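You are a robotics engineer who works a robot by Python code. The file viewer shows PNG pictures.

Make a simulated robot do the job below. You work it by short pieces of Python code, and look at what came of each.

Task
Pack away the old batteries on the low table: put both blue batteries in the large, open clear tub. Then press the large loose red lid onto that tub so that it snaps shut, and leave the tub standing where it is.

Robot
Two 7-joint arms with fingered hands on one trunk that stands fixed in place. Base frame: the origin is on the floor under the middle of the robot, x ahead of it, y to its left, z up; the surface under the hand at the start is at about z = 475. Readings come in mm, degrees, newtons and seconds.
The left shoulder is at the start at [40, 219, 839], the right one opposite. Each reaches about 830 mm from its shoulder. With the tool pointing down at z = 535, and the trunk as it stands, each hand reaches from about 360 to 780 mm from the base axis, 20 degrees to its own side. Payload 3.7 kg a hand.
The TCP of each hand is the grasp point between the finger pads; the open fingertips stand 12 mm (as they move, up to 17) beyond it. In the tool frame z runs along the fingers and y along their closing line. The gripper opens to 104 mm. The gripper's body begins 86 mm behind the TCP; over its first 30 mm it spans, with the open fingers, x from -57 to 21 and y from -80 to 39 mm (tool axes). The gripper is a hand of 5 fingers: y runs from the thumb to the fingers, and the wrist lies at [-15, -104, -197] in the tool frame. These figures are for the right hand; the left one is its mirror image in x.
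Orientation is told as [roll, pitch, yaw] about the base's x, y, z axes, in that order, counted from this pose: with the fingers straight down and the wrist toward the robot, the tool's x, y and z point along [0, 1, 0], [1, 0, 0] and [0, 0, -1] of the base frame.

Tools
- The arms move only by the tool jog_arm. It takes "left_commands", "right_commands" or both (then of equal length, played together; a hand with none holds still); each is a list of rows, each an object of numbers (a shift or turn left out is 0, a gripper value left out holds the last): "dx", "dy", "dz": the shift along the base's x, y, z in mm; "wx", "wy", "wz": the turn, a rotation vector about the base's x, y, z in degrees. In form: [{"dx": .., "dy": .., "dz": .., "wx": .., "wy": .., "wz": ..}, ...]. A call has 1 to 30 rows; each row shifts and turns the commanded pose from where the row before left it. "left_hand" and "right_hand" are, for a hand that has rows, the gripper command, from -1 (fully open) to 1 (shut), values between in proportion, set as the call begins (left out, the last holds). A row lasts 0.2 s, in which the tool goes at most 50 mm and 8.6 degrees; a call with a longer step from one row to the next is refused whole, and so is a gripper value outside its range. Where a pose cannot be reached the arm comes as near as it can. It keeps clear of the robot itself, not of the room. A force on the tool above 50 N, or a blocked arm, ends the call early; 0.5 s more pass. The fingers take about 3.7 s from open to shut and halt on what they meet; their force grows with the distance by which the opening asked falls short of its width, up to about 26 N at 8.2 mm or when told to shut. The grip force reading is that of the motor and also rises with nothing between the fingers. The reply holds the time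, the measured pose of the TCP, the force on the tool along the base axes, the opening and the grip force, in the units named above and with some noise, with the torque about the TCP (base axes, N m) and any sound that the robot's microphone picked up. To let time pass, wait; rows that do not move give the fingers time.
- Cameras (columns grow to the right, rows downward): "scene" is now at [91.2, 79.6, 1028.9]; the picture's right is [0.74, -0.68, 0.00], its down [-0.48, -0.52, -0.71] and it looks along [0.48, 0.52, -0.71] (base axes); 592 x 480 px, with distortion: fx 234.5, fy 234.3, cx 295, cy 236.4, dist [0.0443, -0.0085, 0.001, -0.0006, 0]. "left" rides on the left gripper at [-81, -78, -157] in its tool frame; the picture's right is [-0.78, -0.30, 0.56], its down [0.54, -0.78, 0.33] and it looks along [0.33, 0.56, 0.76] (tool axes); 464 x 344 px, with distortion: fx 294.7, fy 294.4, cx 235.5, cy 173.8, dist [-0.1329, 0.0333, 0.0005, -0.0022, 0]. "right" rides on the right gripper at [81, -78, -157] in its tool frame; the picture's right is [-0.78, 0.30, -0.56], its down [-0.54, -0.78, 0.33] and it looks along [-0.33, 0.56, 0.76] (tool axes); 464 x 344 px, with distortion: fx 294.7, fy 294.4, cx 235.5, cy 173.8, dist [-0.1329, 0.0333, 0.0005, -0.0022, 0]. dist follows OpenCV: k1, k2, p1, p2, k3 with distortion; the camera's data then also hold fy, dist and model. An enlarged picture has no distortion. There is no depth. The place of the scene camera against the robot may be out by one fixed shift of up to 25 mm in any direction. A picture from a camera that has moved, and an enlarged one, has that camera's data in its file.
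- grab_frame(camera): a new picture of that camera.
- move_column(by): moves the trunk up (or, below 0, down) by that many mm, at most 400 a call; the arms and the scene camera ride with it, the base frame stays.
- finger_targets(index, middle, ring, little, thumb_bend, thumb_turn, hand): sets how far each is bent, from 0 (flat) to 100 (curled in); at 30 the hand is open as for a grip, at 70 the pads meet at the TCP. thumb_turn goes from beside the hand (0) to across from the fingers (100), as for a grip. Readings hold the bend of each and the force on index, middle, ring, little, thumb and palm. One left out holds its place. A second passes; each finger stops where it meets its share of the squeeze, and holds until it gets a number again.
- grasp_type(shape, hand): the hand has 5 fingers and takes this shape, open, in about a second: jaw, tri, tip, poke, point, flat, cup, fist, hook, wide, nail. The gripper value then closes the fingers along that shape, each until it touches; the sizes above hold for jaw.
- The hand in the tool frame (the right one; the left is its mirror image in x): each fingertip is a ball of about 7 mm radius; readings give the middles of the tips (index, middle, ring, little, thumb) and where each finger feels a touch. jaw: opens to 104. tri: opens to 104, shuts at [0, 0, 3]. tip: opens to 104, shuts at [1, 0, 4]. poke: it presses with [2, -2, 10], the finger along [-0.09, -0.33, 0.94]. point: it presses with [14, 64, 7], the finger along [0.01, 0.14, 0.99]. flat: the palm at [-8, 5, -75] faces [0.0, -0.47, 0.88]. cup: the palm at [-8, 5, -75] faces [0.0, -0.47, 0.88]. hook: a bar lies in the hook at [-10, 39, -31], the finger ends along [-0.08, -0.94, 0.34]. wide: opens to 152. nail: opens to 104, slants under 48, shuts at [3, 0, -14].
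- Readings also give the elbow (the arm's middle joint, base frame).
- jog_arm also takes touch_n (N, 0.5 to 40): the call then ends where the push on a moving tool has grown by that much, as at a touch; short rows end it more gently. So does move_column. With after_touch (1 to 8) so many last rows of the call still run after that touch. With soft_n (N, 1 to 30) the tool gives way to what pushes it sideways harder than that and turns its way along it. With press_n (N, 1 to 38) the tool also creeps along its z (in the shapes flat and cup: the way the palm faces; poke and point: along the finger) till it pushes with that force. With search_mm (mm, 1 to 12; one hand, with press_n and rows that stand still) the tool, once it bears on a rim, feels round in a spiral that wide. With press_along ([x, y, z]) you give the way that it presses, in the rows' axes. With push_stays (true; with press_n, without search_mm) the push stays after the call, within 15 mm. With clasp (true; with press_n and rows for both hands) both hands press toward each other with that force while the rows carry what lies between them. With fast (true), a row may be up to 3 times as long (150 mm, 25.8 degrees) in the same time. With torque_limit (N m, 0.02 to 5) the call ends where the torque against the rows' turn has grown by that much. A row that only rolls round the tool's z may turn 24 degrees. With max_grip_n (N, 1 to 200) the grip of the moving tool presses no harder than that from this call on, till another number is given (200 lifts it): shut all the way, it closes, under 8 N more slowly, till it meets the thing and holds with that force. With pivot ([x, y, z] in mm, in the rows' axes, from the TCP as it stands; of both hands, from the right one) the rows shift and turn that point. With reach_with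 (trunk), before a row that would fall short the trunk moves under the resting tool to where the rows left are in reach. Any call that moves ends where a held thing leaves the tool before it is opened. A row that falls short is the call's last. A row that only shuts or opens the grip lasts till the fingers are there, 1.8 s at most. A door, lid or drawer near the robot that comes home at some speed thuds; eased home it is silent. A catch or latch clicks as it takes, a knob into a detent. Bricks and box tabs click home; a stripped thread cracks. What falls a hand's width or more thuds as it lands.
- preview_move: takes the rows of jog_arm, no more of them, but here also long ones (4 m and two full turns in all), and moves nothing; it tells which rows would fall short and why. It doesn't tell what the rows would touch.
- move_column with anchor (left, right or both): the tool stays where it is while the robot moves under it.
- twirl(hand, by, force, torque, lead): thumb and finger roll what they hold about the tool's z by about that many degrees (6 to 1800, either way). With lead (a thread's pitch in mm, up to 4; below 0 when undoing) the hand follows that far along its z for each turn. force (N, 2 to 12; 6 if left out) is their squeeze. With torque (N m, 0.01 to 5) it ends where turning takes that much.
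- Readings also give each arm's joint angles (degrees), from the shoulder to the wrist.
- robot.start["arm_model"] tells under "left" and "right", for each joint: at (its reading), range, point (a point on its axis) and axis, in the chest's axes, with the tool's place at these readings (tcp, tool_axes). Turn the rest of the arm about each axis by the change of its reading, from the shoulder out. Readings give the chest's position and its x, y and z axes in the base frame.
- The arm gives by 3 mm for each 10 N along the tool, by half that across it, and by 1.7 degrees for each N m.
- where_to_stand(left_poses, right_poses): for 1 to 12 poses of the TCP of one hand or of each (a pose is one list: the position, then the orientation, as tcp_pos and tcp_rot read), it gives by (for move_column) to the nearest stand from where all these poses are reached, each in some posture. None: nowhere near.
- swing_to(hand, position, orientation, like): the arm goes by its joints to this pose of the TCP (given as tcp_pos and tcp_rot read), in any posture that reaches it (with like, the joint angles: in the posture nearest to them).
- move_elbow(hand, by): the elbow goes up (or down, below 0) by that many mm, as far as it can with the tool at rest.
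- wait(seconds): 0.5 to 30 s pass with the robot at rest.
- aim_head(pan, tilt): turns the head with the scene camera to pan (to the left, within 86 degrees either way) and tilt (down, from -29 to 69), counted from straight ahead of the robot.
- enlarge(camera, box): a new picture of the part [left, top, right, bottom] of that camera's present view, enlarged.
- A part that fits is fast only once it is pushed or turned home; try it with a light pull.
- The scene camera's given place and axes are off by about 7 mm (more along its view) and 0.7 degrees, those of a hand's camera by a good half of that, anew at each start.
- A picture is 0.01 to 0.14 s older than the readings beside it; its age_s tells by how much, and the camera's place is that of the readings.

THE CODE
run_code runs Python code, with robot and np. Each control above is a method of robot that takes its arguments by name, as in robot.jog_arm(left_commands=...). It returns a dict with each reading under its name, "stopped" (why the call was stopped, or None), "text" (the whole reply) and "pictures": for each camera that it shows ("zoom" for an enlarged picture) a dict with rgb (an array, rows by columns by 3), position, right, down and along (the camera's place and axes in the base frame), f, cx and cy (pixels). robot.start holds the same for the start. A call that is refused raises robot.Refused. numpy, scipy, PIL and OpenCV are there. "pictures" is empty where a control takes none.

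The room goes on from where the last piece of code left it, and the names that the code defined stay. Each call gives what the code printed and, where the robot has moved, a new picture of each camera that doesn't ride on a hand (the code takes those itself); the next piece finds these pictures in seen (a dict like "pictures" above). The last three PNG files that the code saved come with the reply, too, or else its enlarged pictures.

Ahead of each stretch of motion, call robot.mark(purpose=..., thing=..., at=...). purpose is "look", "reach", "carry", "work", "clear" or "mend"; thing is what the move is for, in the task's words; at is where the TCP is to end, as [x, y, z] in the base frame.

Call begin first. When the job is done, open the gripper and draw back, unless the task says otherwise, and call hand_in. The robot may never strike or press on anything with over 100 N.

Request:
begin()

```text
The code runs in /workdir/runs/start0.
t: 0.0
left_tcp_pos: [367.2, 463.5, 729.2]
left_tcp_rot: [-0.1, 0.0, 0.0]
left_contact_force: [0.5, 0.0, 0.5]
left_torque: [-0.05, -0.01, -0.01]
left_finger_gap: 103.7
left_gripper_force: 0.0
left_shape: jaw
left_bend: [30.0, 30.0, 30.0, 30.0, 30.0, 97.0]
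left_finger forces: [0.0, 0.0, 0.0, 0.0, 0.1, 0.1]
left_fingertips: [[-5.9, 58.4, 3.3], [10.9, 58.5, 4.3], [27.8, 59.9, 0.5], [43.8, 56.9, -19.1], [0.0, -58.6, 1.7]]
left_joint angles: [0.8, 66.1, 39.3, 117.3, 73.1, -99.1, 11.1]
left_elbow: [56.1, 513.9, 719.2]
right_tcp_pos: [486.1, 69.6, 832.8]
right_tcp_rot: [-0.2, -0.1, 0.0]
right_contact_force: [0.0, 0.0, 0.8]
right_torque: [-0.03, 0.01, -0.02]
right_finger_gap: 103.8
right_gripper_force: 0.0
right_shape: jaw
right_bend: [30.0, 30.0, 30.0, 30.0, 30.0, 97.0]
right_finger forces: [0.0, 0.0, 0.0, 0.0, 0.1, 0.1]
right_fingertips: [[5.4, 57.7, 2.9], [-10.9, 58.9, 4.2], [-28.3, 59.3, 0.1], [-42.9, 56.7, -18.7], [-0.8, -59.2, 1.8]]
right_joint angles: [115.8, 5.7, -85.4, 85.0, -101.4, 92.4, -101.4]
right_elbow: [324.2, -233.1, 979.3]
trunk travel left (down, up): [-76.0, 395.0]
chest position: [-0.0, 1.5, 837.7]
chest axes: [[1.0, 0.0, -0.0003], [0.0, 1.0, -0.0023], [0.0003, 0.0023, 1.0]]
head pan, tilt: [47.4, 44.9]
at 0 s; pictures: scene
```

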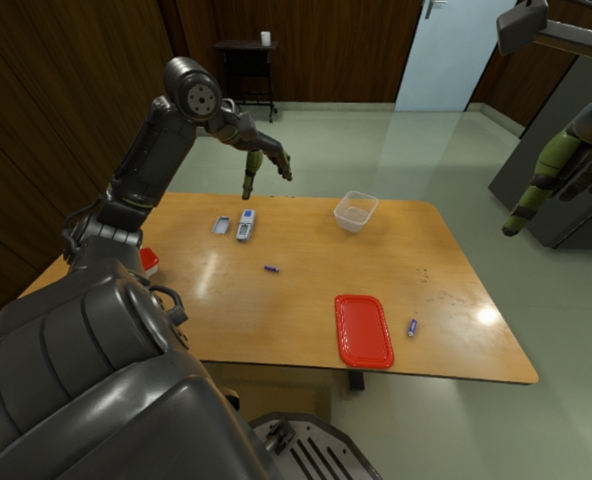

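```python
import cv2, json
from PIL import Image
print(robot.start.keys())
p=robot.start['pictures']['scene']
print({k:v for k,v in p.items() if k!='rgb'})
print(robot.start['arm_model'])
def save(im,name):
    Image.fromarray(im).save(name)
z1=robot.enlarge(camera='scene',box=[100,170,340,380])
z2=robot.enlarge(camera='scene',box=[310,175,400,245])
z3=robot.enlarge(camera='scene',box=[320,280,440,380])
for i,z in enumerate([z1,z2,z3]):
    q=z['pictures']['zoom']
    print({k:v for k,v in q.items() if k!='rgb'}, q['rgb'].shape)
    save(q['rgb'],f'z{i}.png')
```

```text
dict_keys(['stopped', 'text', 't', 'left_tcp_pos', 'left_tcp_rot', 'left_contact_force', 'left_torque', 'left_finger_gap', 'left_gripper_force', 'left_shape', 'left_bend', 'left_finger forces', 'left_fingertips', 'left_joint angles', 'left_elbow', 'right_tcp_pos', 'right_tcp_rot', 'right_contact_force', 'right_torque', 'right_finger_gap', 'right_gripper_force', 'right_shape', 'right_bend', 'right_finger forces', 'right_fingertips', 'right_joint angles', 'right_elbow', 'trunk travel left (down, up)', 'chest position', 'chest axes', 'head pan, tilt', 'pictures', 'arm_model'])
{'position': array([  91.2,   79.6, 1028.9]), 'right': array([ 0.7363, -0.6766,  0.0013]), 'down': array([-0.4778, -0.5214, -0.707 ]), 'along': array([ 0.479 ,  0.5199, -0.7072]), 'f': 234.5, 'cx': 295.0, 'cy': 236.4, 'fy': 234.3, 'dist': array([ 0.0443, -0.0085,  0.001 , -0.0006,  0.    ]), 'model': 'radial', 'age_s': 0.051}
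{'left': {'at': [0.77, 66.08, 39.25, 117.31, 73.09, -99.09, 11.12], 'range': [[-66.0, 170.0], [-23.0, 147.0], [-147.0, 147.0], [2.0, 144.0], [-164.0, 164.0], [-115.0, 115.0], [-172.0, 172.0]], 'point': [[39.7, 148.7, 0.9], [39.7, 217.2, 1.1], [40.3, 304.3, -37.3], [56.8, 512.6, -115.0], [127.5, 513.1, -50.4], [262.6, 474.6, 90.8], [295.7, 474.8, 46.9]], 'axis': [[0.0, -1.0, -0.0023], [0.9999, 0.0, 0.0137], [-0.0056, -0.915, 0.4033], [0.6424, -0.3124, -0.6998], [-0.6784, 0.193, -0.7089], [-0.1543, -0.9808, -0.1195], [-0.6021, -0.0026, 0.7984]], 'slides': [False, False, False, False, False, False, False], 'tcp': [367.1, 460.3, -106.5], 'tool_axes': [[0.0002, 1.0, 0.0034], [1.0, -0.0002, 0.0003], [0.0003, 0.0034, -1.0]]}, 'right': {'at': [115.81, 5.73, -85.39, 84.95, -101.37, 92.4, -101.37], 'range': [[-66.0, 170.0], [-23.0, 147.0], [-147.0, 147.0], [2.0, 144.0], [-164.0, 164.0], [-115.0, 115.0], [-172.0, 172.0]], 'point': [[39.7, -152.6, 0.2], [39.7, -221.1, 0.1], [124.9, -230.7, 41.3], [324.9, -233.2, 139.9], [355.1, -145.3, 162.9], [381.6, 49.6, 193.9], [414.7, 49.7, 150.0]], 'axis': [[0.0, -1.0, -0.0023], [0.4358, 0.0021, -0.9001], [0.8956, -0.1008, 0.4334], [-0.4416, -0.082, 0.8935], [0.1331, 0.9788, 0.1556], [-0.7828, 0.2001, -0.5892], [0.6018, 0.0023, -0.7987]], 'slides': [False, False, False, False, False, False, False], 'tcp': [486.1, 65.2, -3.3], 'tool_axes': [[0.0011, 1.0, 0.0037], [1.0, -0.0011, 0.0], [0.0, 0.0037, -1.0]]}}
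{'position': array([  91.2,   79.6, 1028.9]), 'right': array([ 0.7363, -0.6766,  0.0013]), 'down': array([-0.4778, -0.5214, -0.707 ]), 'along': array([ 0.479 ,  0.5199, -0.7072]), 'f': 545.8, 'cx': 464.4, 'cy': 153.9, 'age_s': 0.051} (483, 592, 3)
{'position': array([  91.2,   79.6, 1028.9]), 'right': array([ 0.7363, -0.6766,  0.0013]), 'down': array([-0.4778, -0.5214, -0.707 ]), 'along': array([ 0.479 ,  0.5199, -0.7072]), 'f': 1556.0, 'cx': -99.7, 'cy': 416.2, 'age_s': 0.051} (483, 592, 3)
{'position': array([  91.2,   79.6, 1028.9]), 'right': array([ 0.7363, -0.6766,  0.0013]), 'down': array([-0.4778, -0.5214, -0.707 ]), 'along': array([ 0.479 ,  0.5199, -0.7072]), 'f': 1149.5, 'cx': -114.3, 'cy': -210.3, 'age_s': 0.051} (483, 592, 3)
at 0 s; pictures: z0.png, z1.png, z2.png
```

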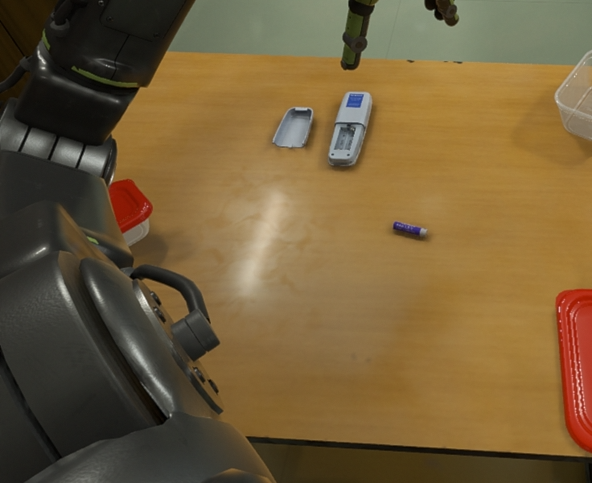

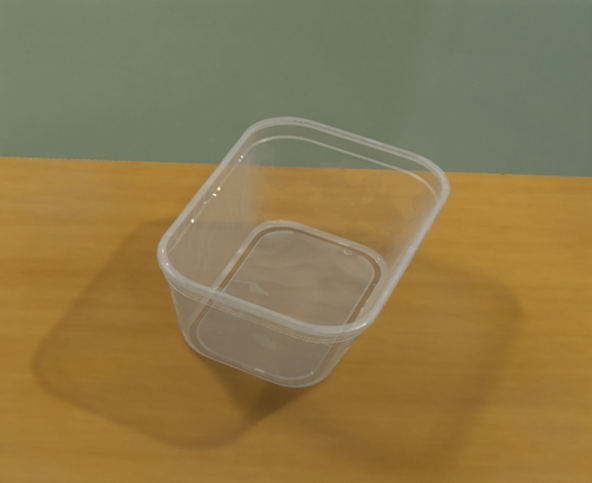

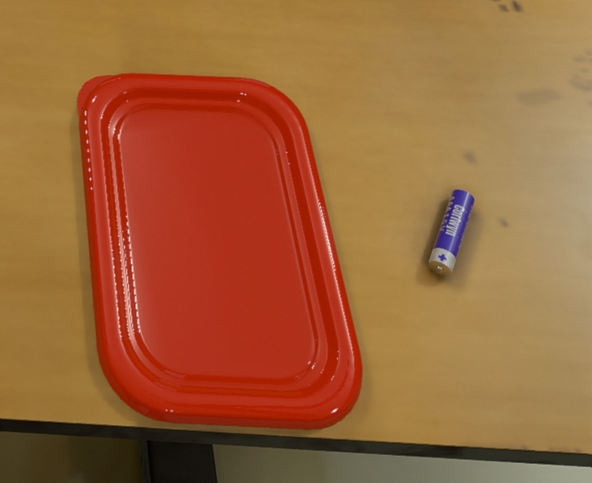

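```python
def cam_R(p): return np.array([p['right'],p['down'],p['along']],float)
def cam_K(p): return np.array([[p['f'],0,p['cx']],[0,p.get('fy',p['f']),p['cy']],[0,0,1]],float)
def cam_D(p): return np.array(p.get('dist',np.zeros(5)),float)
def ray(p,uv):
    uv=np.array(uv,float).reshape(-1,1,2)
    n=cv2.undistortPoints(uv,cam_K(p),cam_D(p)).reshape(-1,2)
    d=np.c_[n,np.ones(len(n))]@cam_R(p)
    return d/np.linalg.norm(d,axis=1,keepdims=True)
def onz(p,uv,z):
    d=ray(p,uv); o=np.array(p['position'],float)
    t=(z-o[2])/d[:,2]
    return o+d*t[:,None]
def proj(p,P):
    P=np.array(P,float).reshape(-1,3)
    c=(P-np.array(p['position'],float))@cam_R(p).T
    x=c[:,0]/c[:,2]; y=c[:,1]/c[:,2]
    k1,k2,p1,p2,k3=cam_D(p); r2=x*x+y*y
    s=1+k1*r2+k2*r2*r2+k3*r2**3
    xd=x*s+2*p1*x*y+p2*(r2+2*x*x); yd=y*s+p1*(r2+2*y*y)+2*p2*x*y
    K=cam_K(p)
    out=np.c_[K[0,0]*xd+K[0,2],K[1,1]*yd+K[1,2]]
    out[(c[:,2]<=0)|(r2>4)]=-1000
    return out
def ortho(p,x0,x1,y0,y1,z,s=1.0,grid=50):
    # picture: up = +x, left = +y
    xs=np.arange(x1,x0,-1/s); ys=np.arange(y1,y0,-1/s)
    Y,X=np.meshgrid(ys,xs)
    uv=proj(p,np.c_[X.ravel(),Y.ravel(),np.full(X.size,z)]).reshape(X.shape+(2,)).astype(np.float32)
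    im=cv2.remap(p['rgb'],uv[...,0],uv[...,1],cv2.INTER_CUBIC).copy()
    if grid:
        ov=im.copy()
        for x in range(int(np.ceil(x0/grid))*grid,int(x1)+1,grid):
            r=int(round((x1-x)*s)); cv2.line(ov,(0,r),(im.shape[1],r),(255,255,255),1); cv2.putText(im,str(x),(2,r-2),0,0.4,(255,255,255),1); cv2.putText(ov,str(x),(2,r-2),0,0.4,(255,255,255),1)
        for y in range(int(np.ceil(y0/grid))*grid,int(y1)+1,grid):
            c=int(round((y1-y)*s)); cv2.line(ov,(c,0),(c,im.shape[0]),(255,255,255),1); cv2.putText(im,str(y),(c+2,12),0,0.4,(255,255,255),1); cv2.putText(ov,str(y),(c+2,12),0,0.4,(255,255,255),1)
        im=cv2.addWeighted(ov,0.3,im,0.7,0)
    return im
S0=robot.start['pictures']['scene']
save(ortho(S0,-200,900,-200,1000,475,0.8,100),'o.png')
L0=robot.grab_frame(camera='left')['pictures']['left']
R0=robot.grab_frame(camera='right')['pictures']['right']
for q in (L0,R0): print({k:v for k,v in q.items() if k!='rgb'})
save(cv2.resize(L0['rgb'],None,fx=2,fy=2,interpolation=cv2.INTER_CUBIC),'l.png')
save(cv2.resize(R0['rgb'],None,fx=2,fy=2,interpolation=cv2.INTER_CUBIC),'r.png')
```

```text
{'position': array([289. , 383. , 884.5]), 'right': array([-0.2968, -0.7774, -0.5547]), 'down': array([-0.7773,  0.5341, -0.3324]), 'along': array([ 0.5547,  0.3325, -0.7627]), 'f': 294.7, 'cx': 235.5, 'cy': 173.8, 'fy': 294.4, 'dist': array([-0.1329,  0.0333,  0.0005, -0.0022,  0.    ]), 'model': 'radial', 'age_s': 0.029}
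{'position': array([411. , 150.2, 992.8]), 'right': array([ 0.296 , -0.7759,  0.5571]), 'down': array([-0.7763, -0.5352, -0.333 ]), 'along': array([ 0.5565, -0.3339, -0.7608]), 'f': 294.7, 'cx': 235.5, 'cy': 173.8, 'fy': 294.4, 'dist': array([-0.1329,  0.0333,  0.0005, -0.0022,  0.    ]), 'model': 'radial', 'age_s': 0.048}
at 0 s; pictures: o.png, l.png, r.png
```

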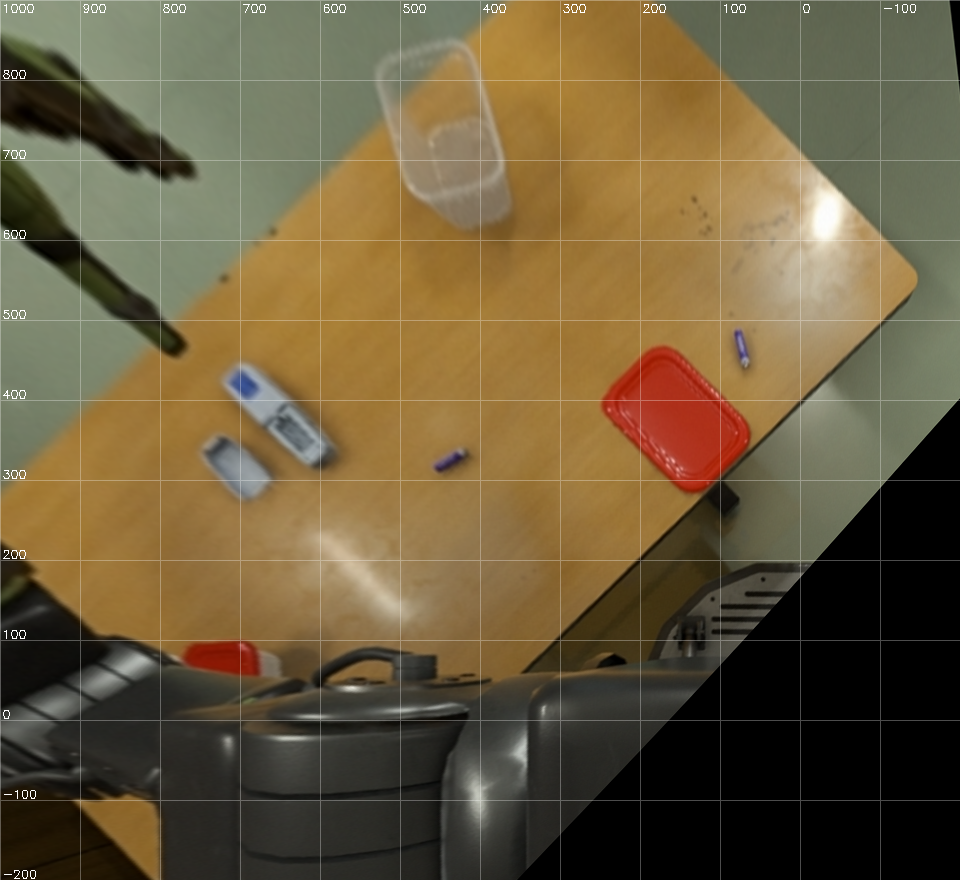

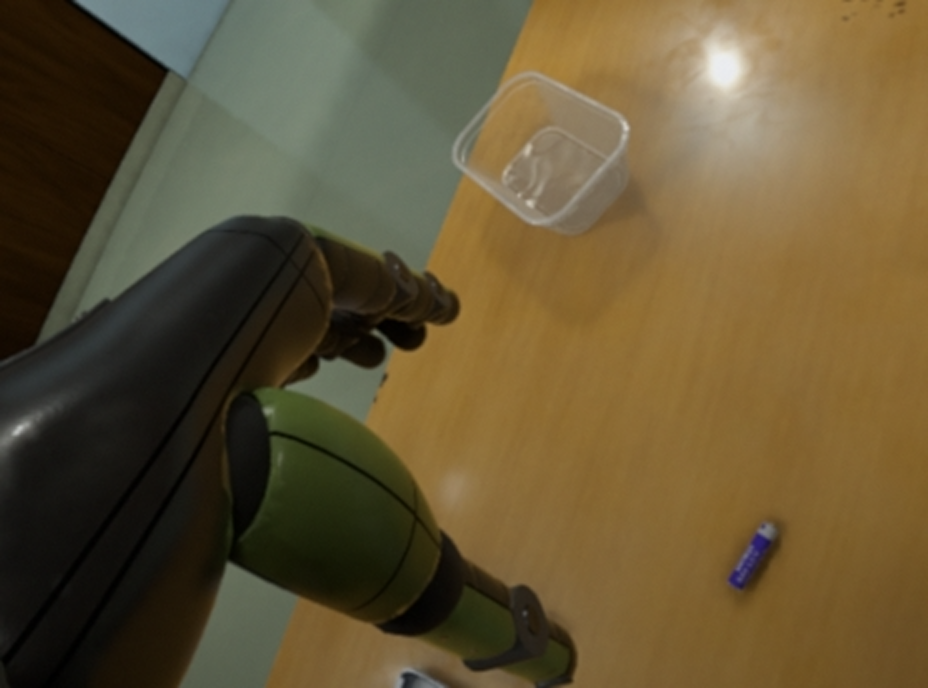

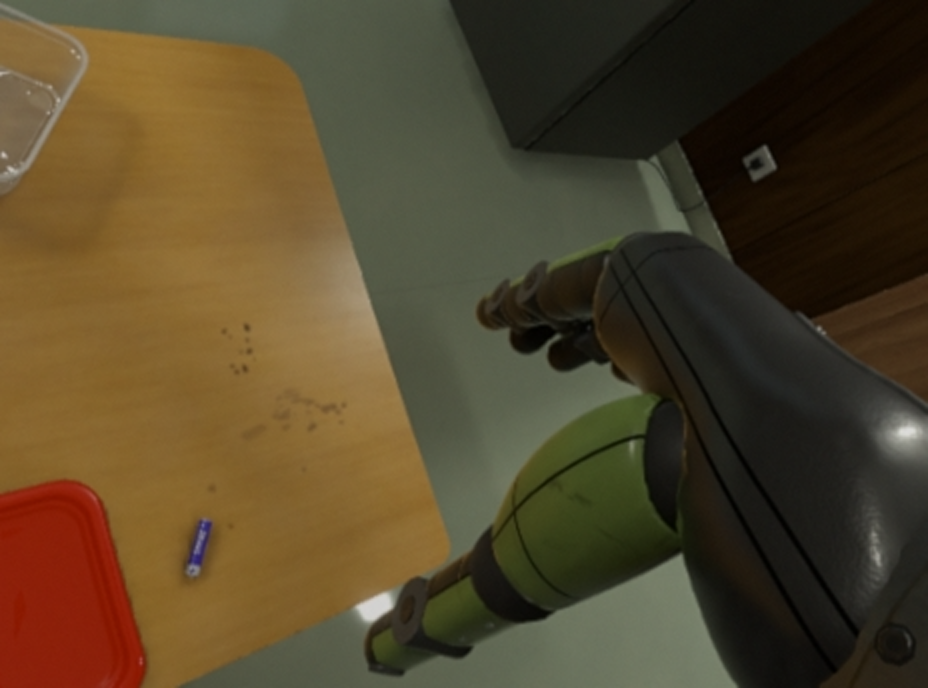

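```python
def zoom(cam,box):
    return robot.enlarge(camera=cam,box=[int(b) for b in box])['pictures']['zoom']
Z={}
Z['S_tub']=z2['pictures']['zoom']; Z['S_lid']=z3['pictures']['zoom']
Z['L_tub']=zoom('left',[215,25,335,125])
Z['R_tub']=zoom('right',[0,0,130,105])
Z['R_lid']=zoom('right',[0,230,150,344])
for k in ['L_tub','R_tub','R_lid']:
    print(k,Z[k]['rgb'].shape)
    save(cv2.resize(Z[k]['rgb'],None,fx=2,fy=2,interpolation=cv2.INTER_CUBIC),k+'.png')
```

```text
L_tub (348, 464, 3)
R_tub (348, 464, 3)
R_lid (348, 464, 3)
at 0 s; pictures: L_tub.png, R_tub.png, R_lid.png
```

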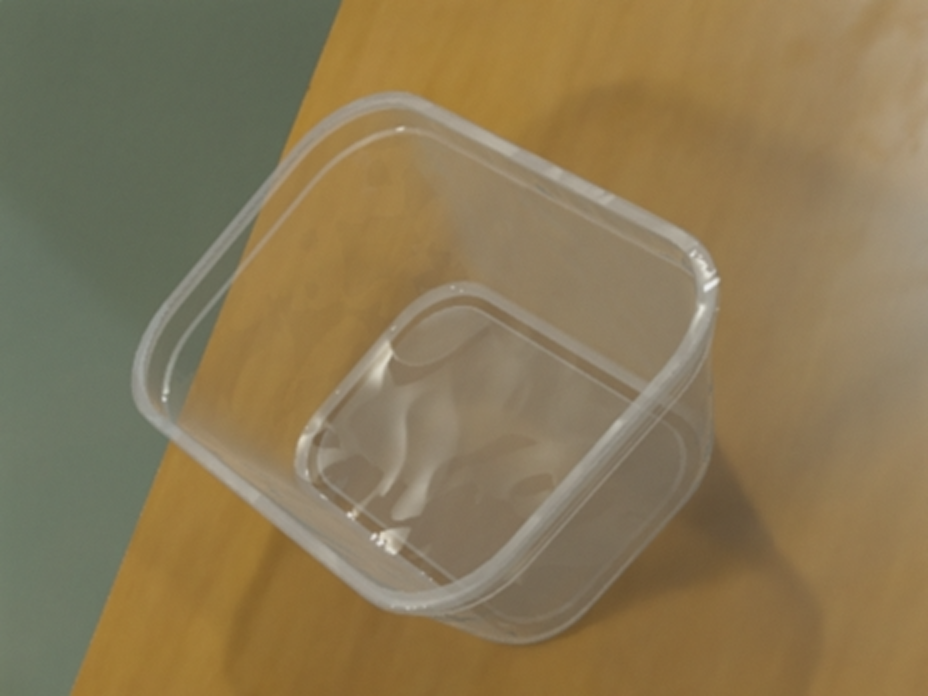

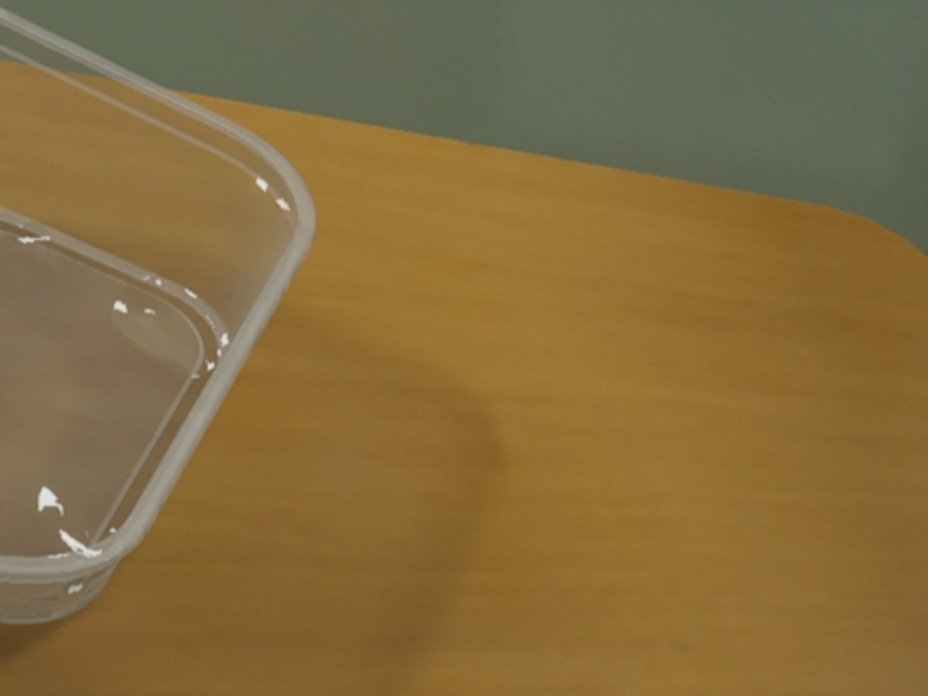

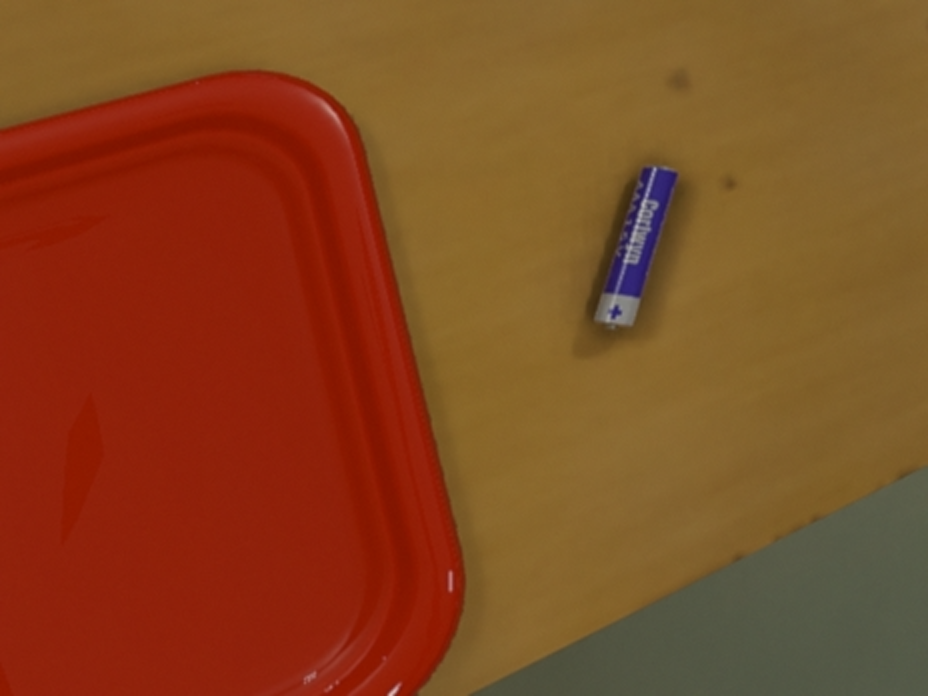

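```python
def tiles(cam,box,nx,ny):
    l,t,r,b=box; out=[]
    w=(r-l)/nx; h=(b-t)/ny
    W,H=(592,480) if cam=='scene' else (464,344)
    for i in range(nx):
        for j in range(ny):
            out.append(zoom(cam,[max(0,l+i*w-4),max(0,t+j*h-4),min(W,l+(i+1)*w+4),min(H,t+(j+1)*h+4)]))
    return out
def mosaic(ts,f=None):
    # one undistorted picture from the tiles
    if f is None: f=np.median([t['f'] for t in ts])
    xs=[];ys=[]
    for t in ts:
        h,w=t['rgb'].shape[:2]
        xs+= [(0-t['cx'])/t['f'],(w-1-t['cx'])/t['f']]; ys+=[(0-t['cy'])/t['f'],(h-1-t['cy'])/t['f']]
    cx=-min(xs)*f; cy=-min(ys)*f
    W=int((max(xs)-min(xs))*f)+1; H=int((max(ys)-min(ys))*f)+1
    acc=np.zeros((H,W,3),np.float32); wt=np.zeros((H,W),np.float32)
    for t in ts:
        s=f/t['f']; M=np.array([[s,0,cx-s*t['cx']],[0,s,cy-s*t['cy']]])
        h,w=t['rgb'].shape[:2]
        m=np.minimum.outer(np.minimum(np.arange(h),np.arange(h)[::-1]),np.minimum(np.arange(w),np.arange(w)[::-1])).astype(np.float32)
        mm=cv2.warpAffine(m,M,(W,H))
        acc+=cv2.warpAffine(t['rgb'].astype(np.float32),M,(W,H),flags=cv2.INTER_CUBIC,borderMode=cv2.BORDER_REPLICATE)*mm[...,None]; wt+=mm
    im=np.clip(acc/np.maximum(wt,1e-6)[...,None],0,255).astype(np.uint8)
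    t=ts[0]
    return dict(rgb=im,position=np.mean([t['position'] for t in ts],0),right=np.mean([t['right'] for t in ts],0),down=np.mean([t['down'] for t in ts],0),along=np.mean([t['along'] for t in ts],0),f=f,cx=cx,cy=cy)
MS=mosaic(tiles('scene',[110,130,592,400],5,4))
tl=tiles('left',[130,0,464,344],4,5); ML=mosaic(tl)
tr=tiles('right',[0,0,334,344],4,5); MR=mosaic(tr)
print([t['position'] for t in tl[:4]])
print(MS['rgb'].shape,ML['rgb'].shape,MR['rgb'].shape,MS['f'],ML['f'],MR['f'])
for n,m in (('MS',MS),('ML',ML),('MR',MR)):
    save(m['rgb'],n+'.png')
```

```text
[array([289. , 383. , 884.5]), array([289. , 383. , 884.5]), array([289. , 383. , 884.5]), array([289. , 383. , 884.5])]
(1675, 2762, 3) (1651, 1636, 3) (1632, 1604, 3) 1382.4 1249.0 1244.85
at 0 s; pictures: ML.png, MR.png
```

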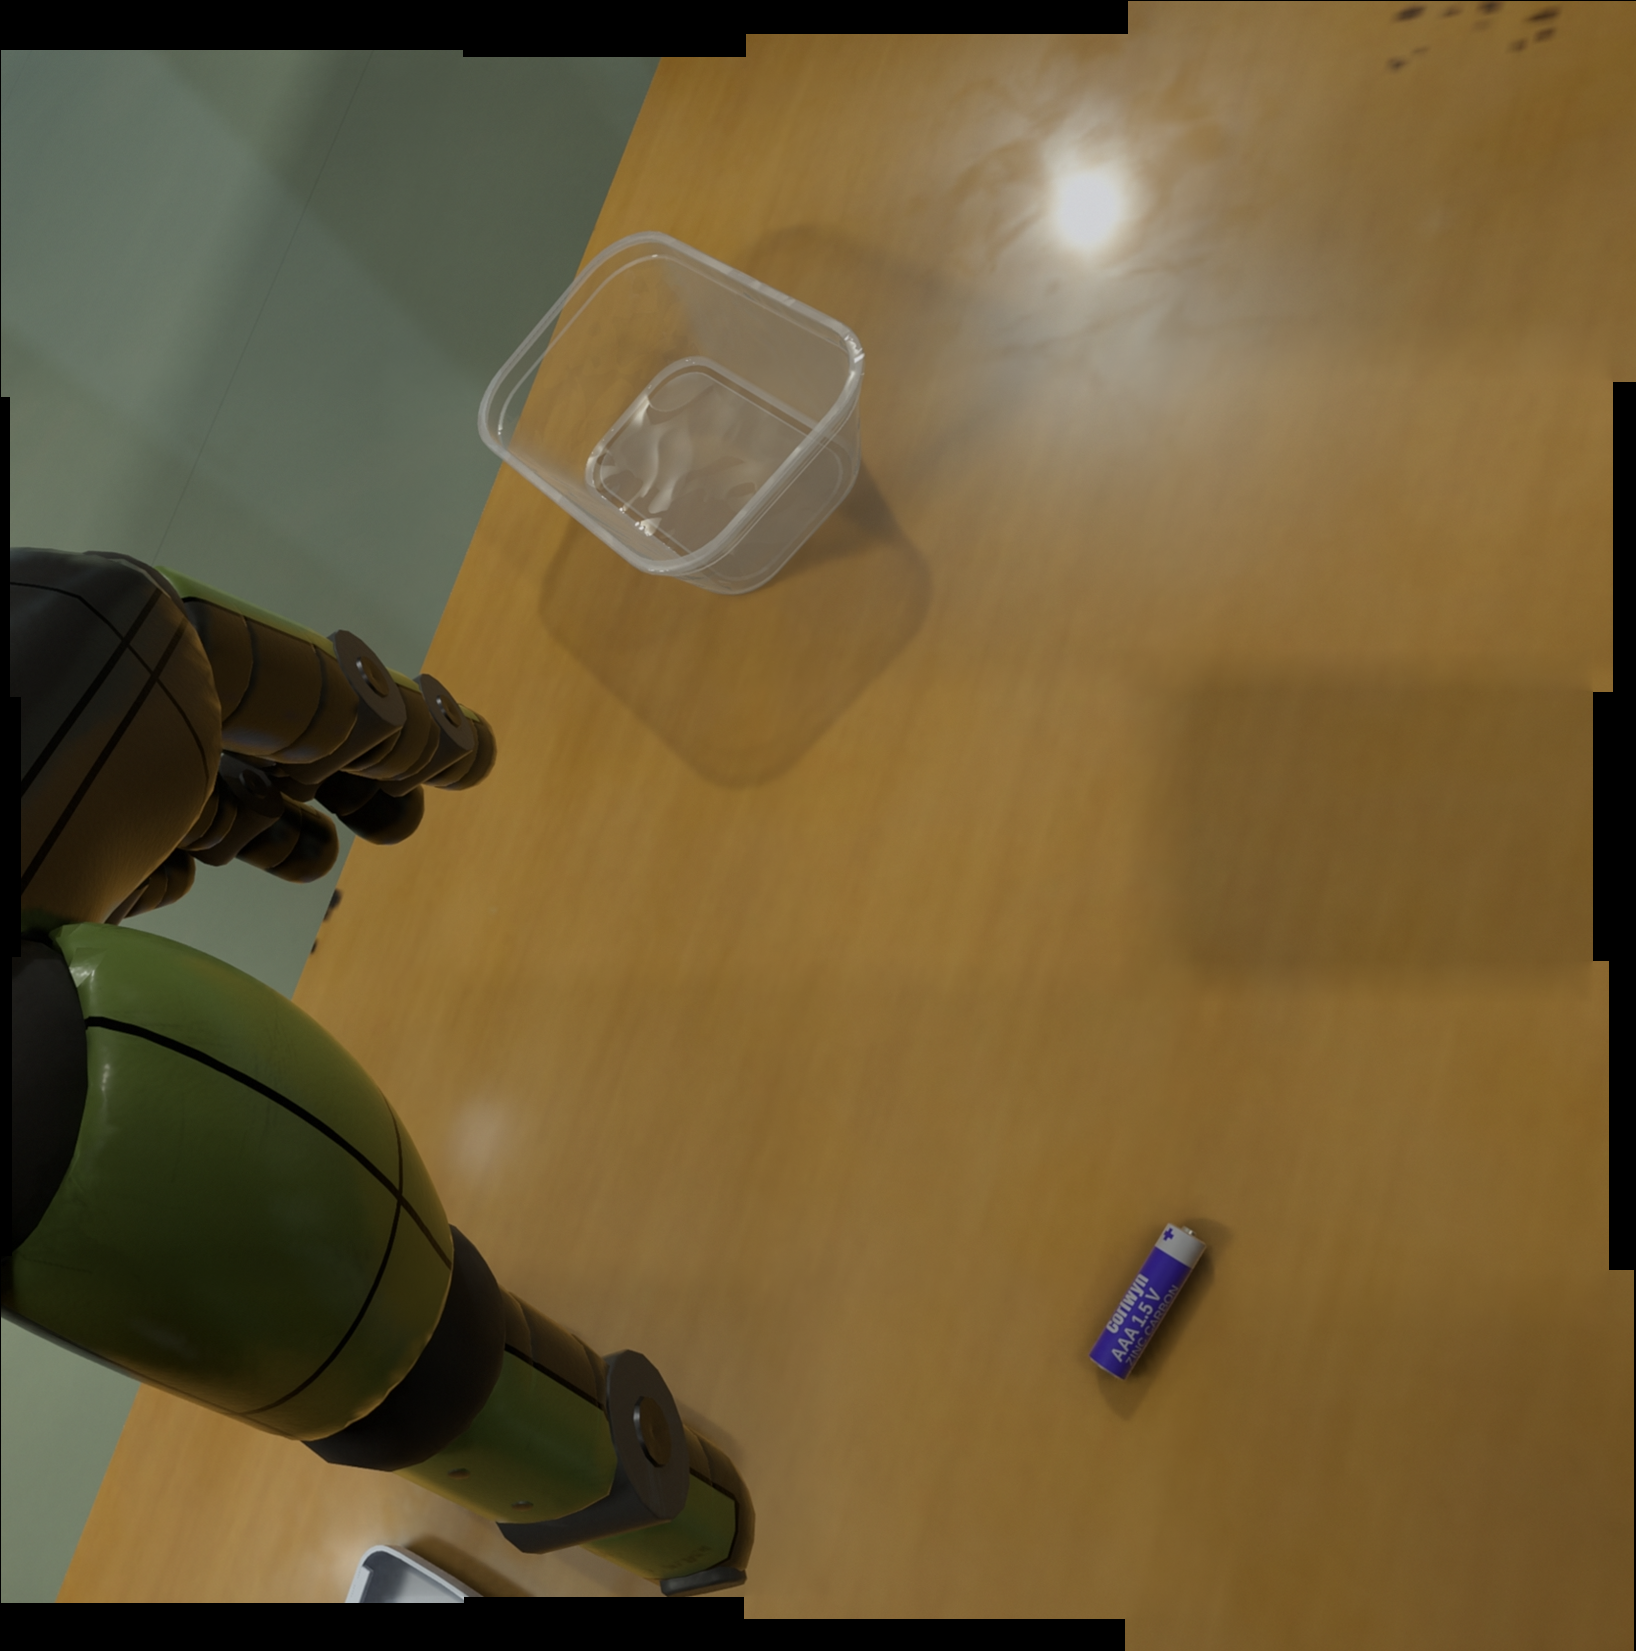

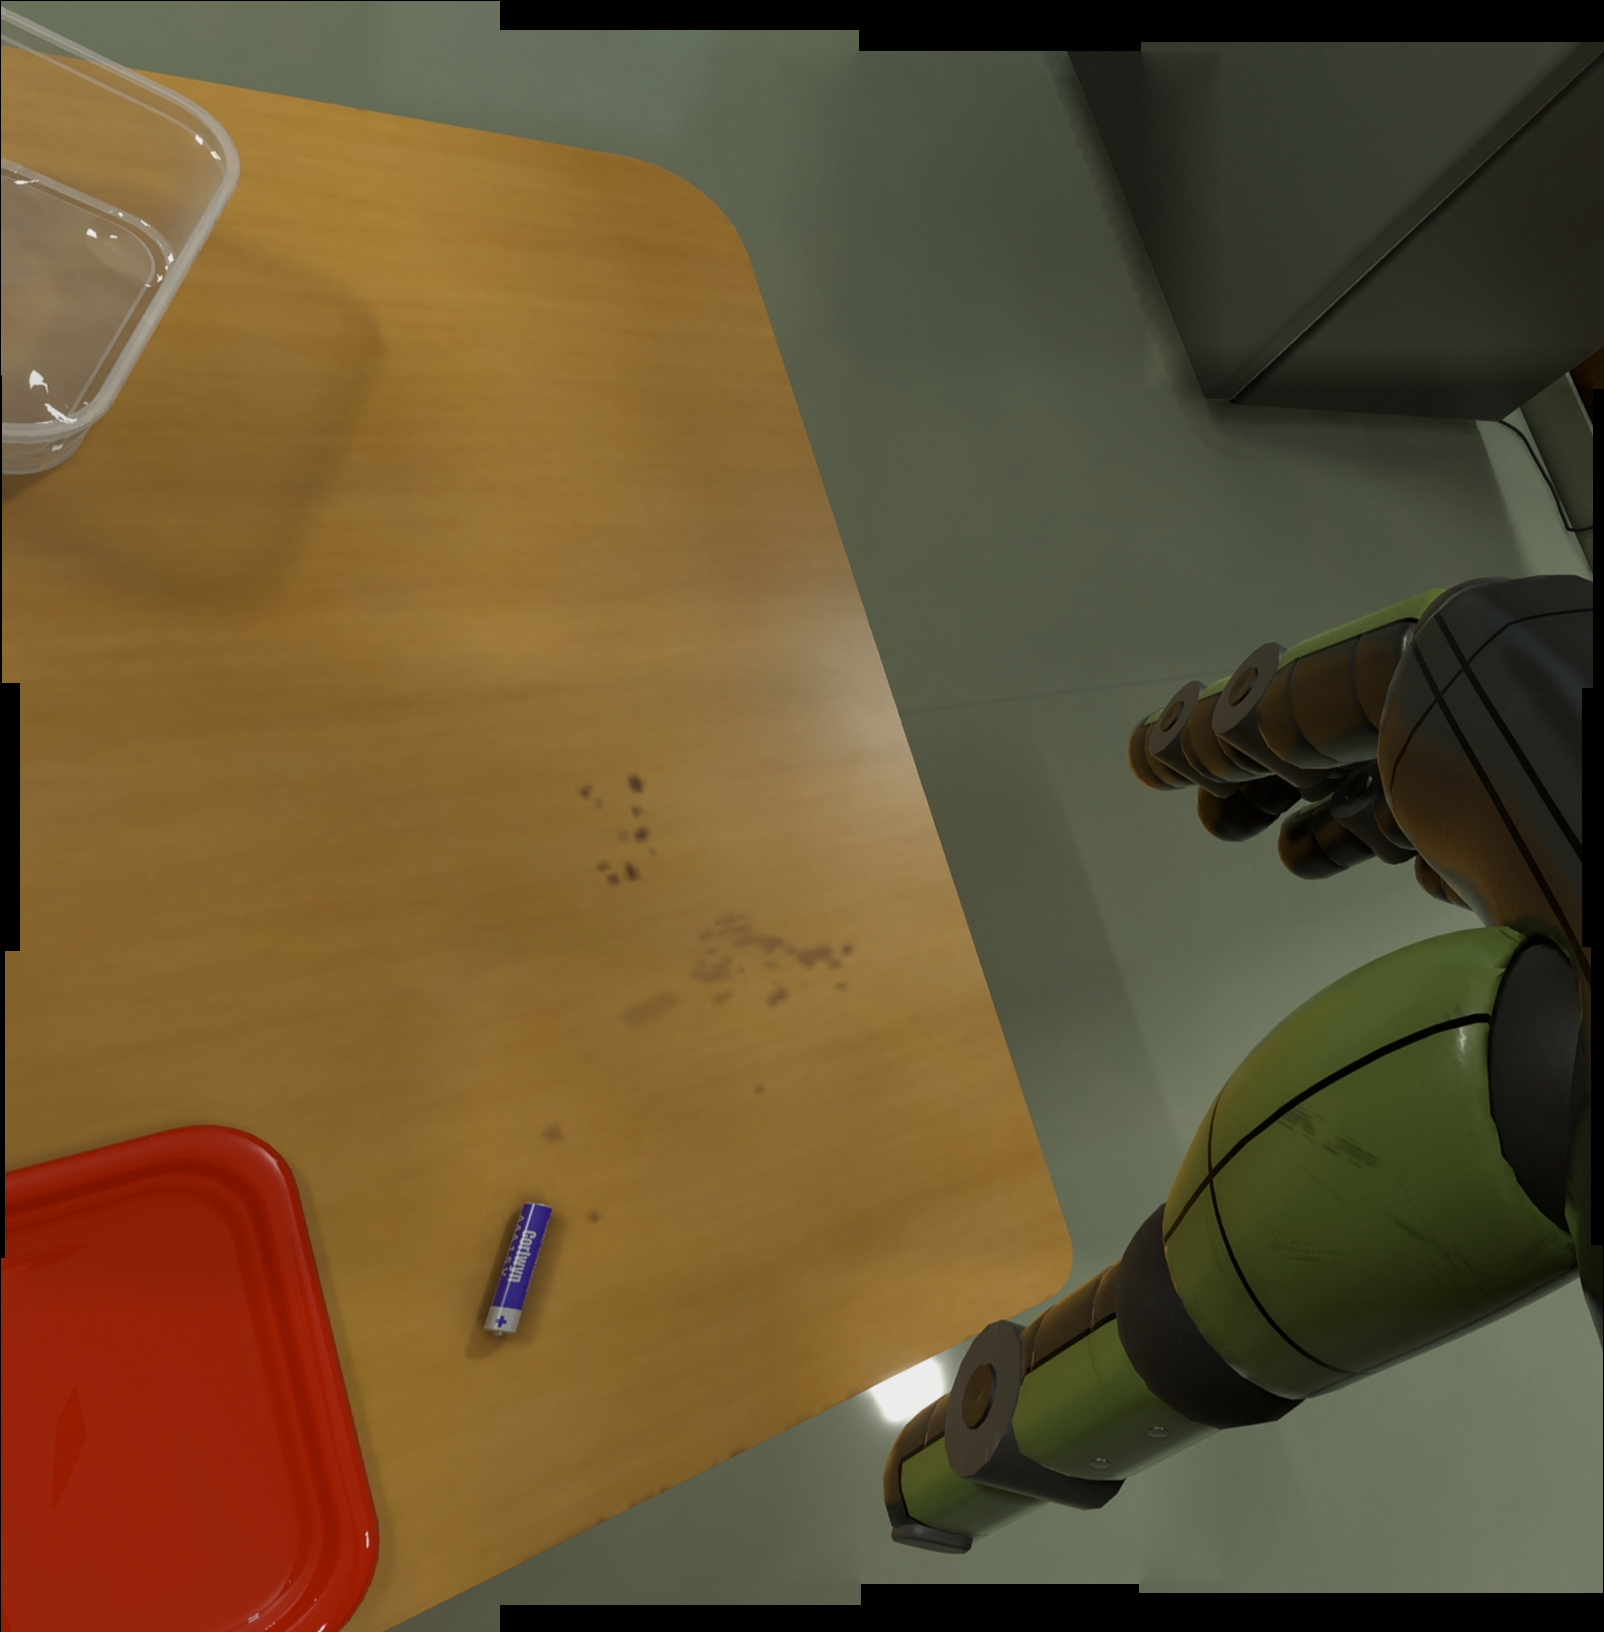

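```python
def crop(m,l,t,r,b,s=1):
    d=dict(m); im=m['rgb'][t:b,l:r]
    if s!=1: im=cv2.resize(im,None,fx=s,fy=s,interpolation=cv2.INTER_CUBIC)
    d['rgb']=im.copy(); d['f']=m['f']*s
    if 'fy' in m: d['fy']=m['fy']*s
    d['cx']=(m['cx']-l+0.5)*s-0.5; d['cy']=(m['cy']-t+0.5)*s-0.5
    return d
MSa=crop(MS,500,0,1700,1000); MSb=crop(MS,1200,500,2600,1600)
save(MSa['rgb'],'a.png'); save(MSb['rgb'],'b.png')
```

```text
at 0 s; pictures: a.png, b.png
```

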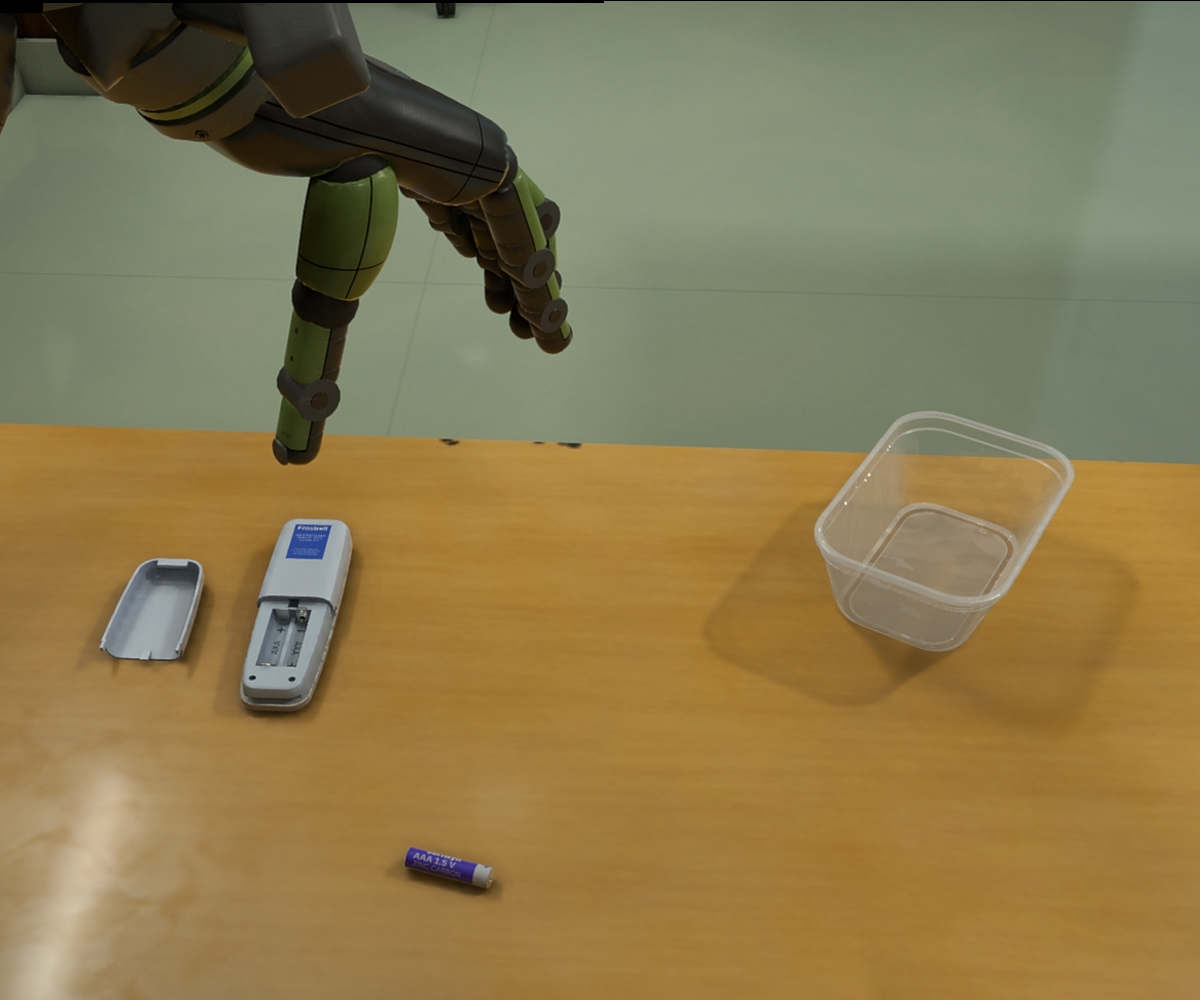

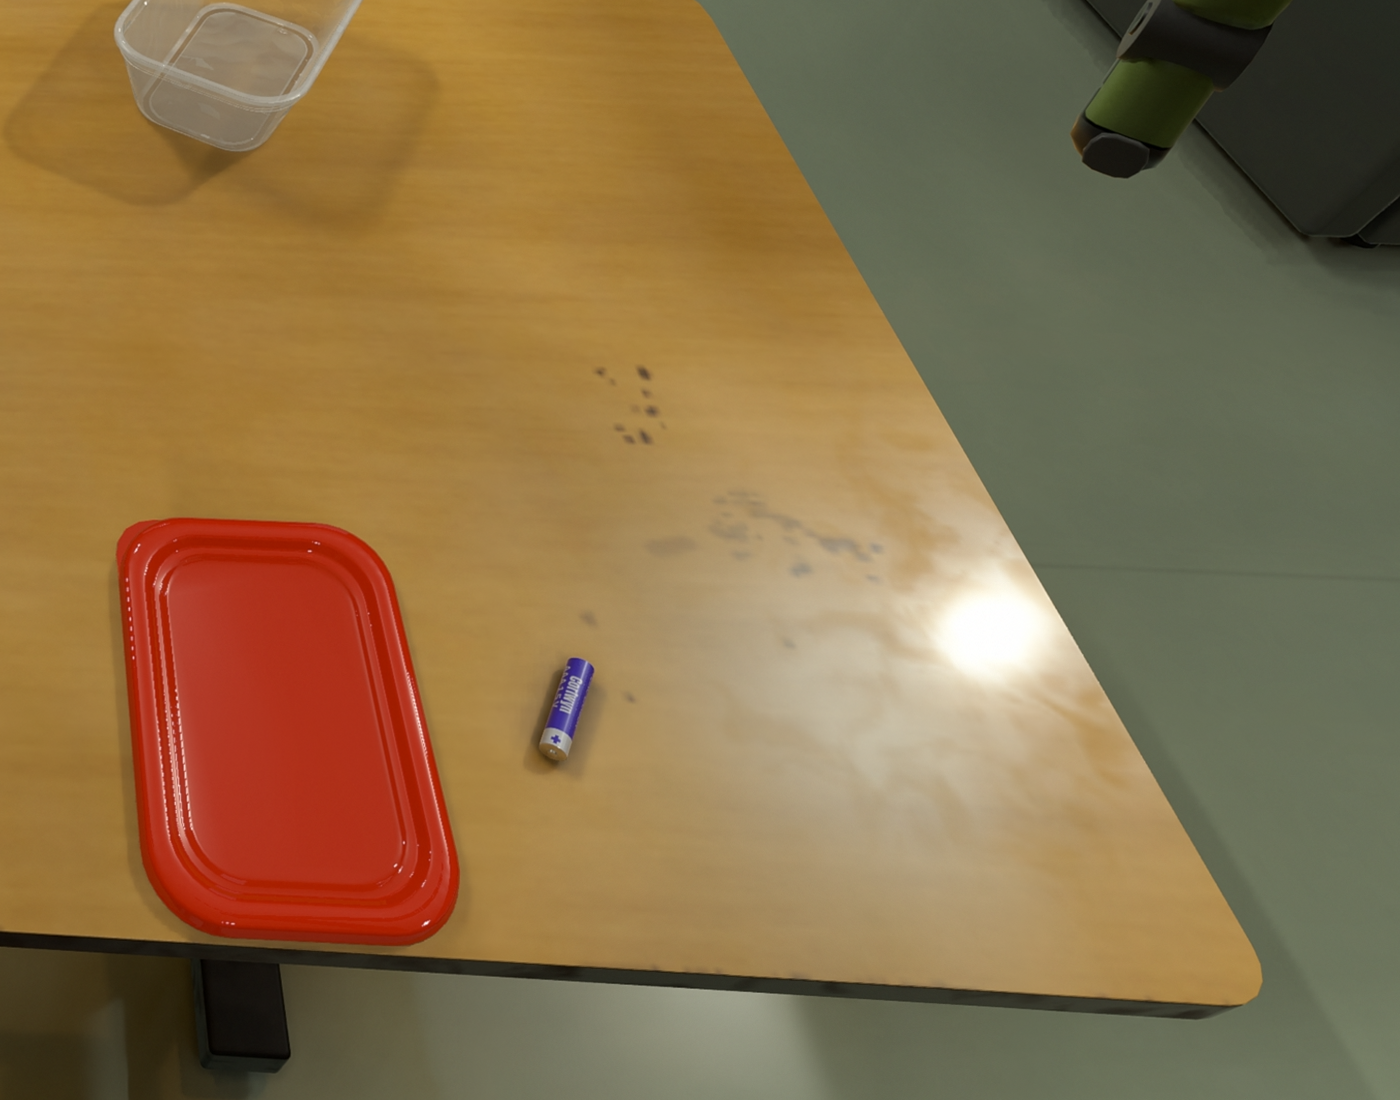

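```python
from scipy.spatial.transform import Rotation as Rot
from scipy.optimize import least_squares
B0=np.array([[0,1,0],[1,0,0],[0,0,-1]],float).T
def toolR(rot): return Rot.from_euler('xyz',rot,degrees=True).as_matrix()@B0
def rpy(R): return Rot.from_matrix(R@B0.T).as_euler('xyz',degrees=True)
def tips(r,h):
    return np.array(r[h+'_tcp_pos'])+np.array(r[h+'_fingertips'])@toolR(r[h+'_tcp_rot']).T
st=robot.start
def draw_balls(m,P,r=7,col=(255,0,255)):
    im=m['rgb'].copy()
    for c in P:
        d=c-m['position']; D=np.linalg.norm(d); d/=D
        a=np.cross(d,[0,0,1.]); a/=np.linalg.norm(a); b=np.cross(d,a)
        th=np.linspace(0,2*np.pi,40)
        uv=proj(m,c+r*(np.outer(np.cos(th),a)+np.outer(np.sin(th),b)))
        cv2.polylines(im,[np.round(uv*16).astype(np.int32)],True,col,1,cv2.LINE_AA,4)
    d=dict(m); d['rgb']=im; return d
a=draw_balls(MS,np.r_[tips(st,'left'),tips(st,'right')])
save(np.hstack([crop(a,700,150,1150,500,2)['rgb'],crop(a,2200,420,2550,770,2)['rgb']]),'a.png')
a=draw_balls(ML,tips(st,'left')); b=draw_balls(MR,tips(st,'right'))
save(np.hstack([a['rgb'][600:1630,0:800],b['rgb'][600:1630,800:1600]]),'b.png')
```

```text
at 0 s; pictures: a.png, b.png
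```

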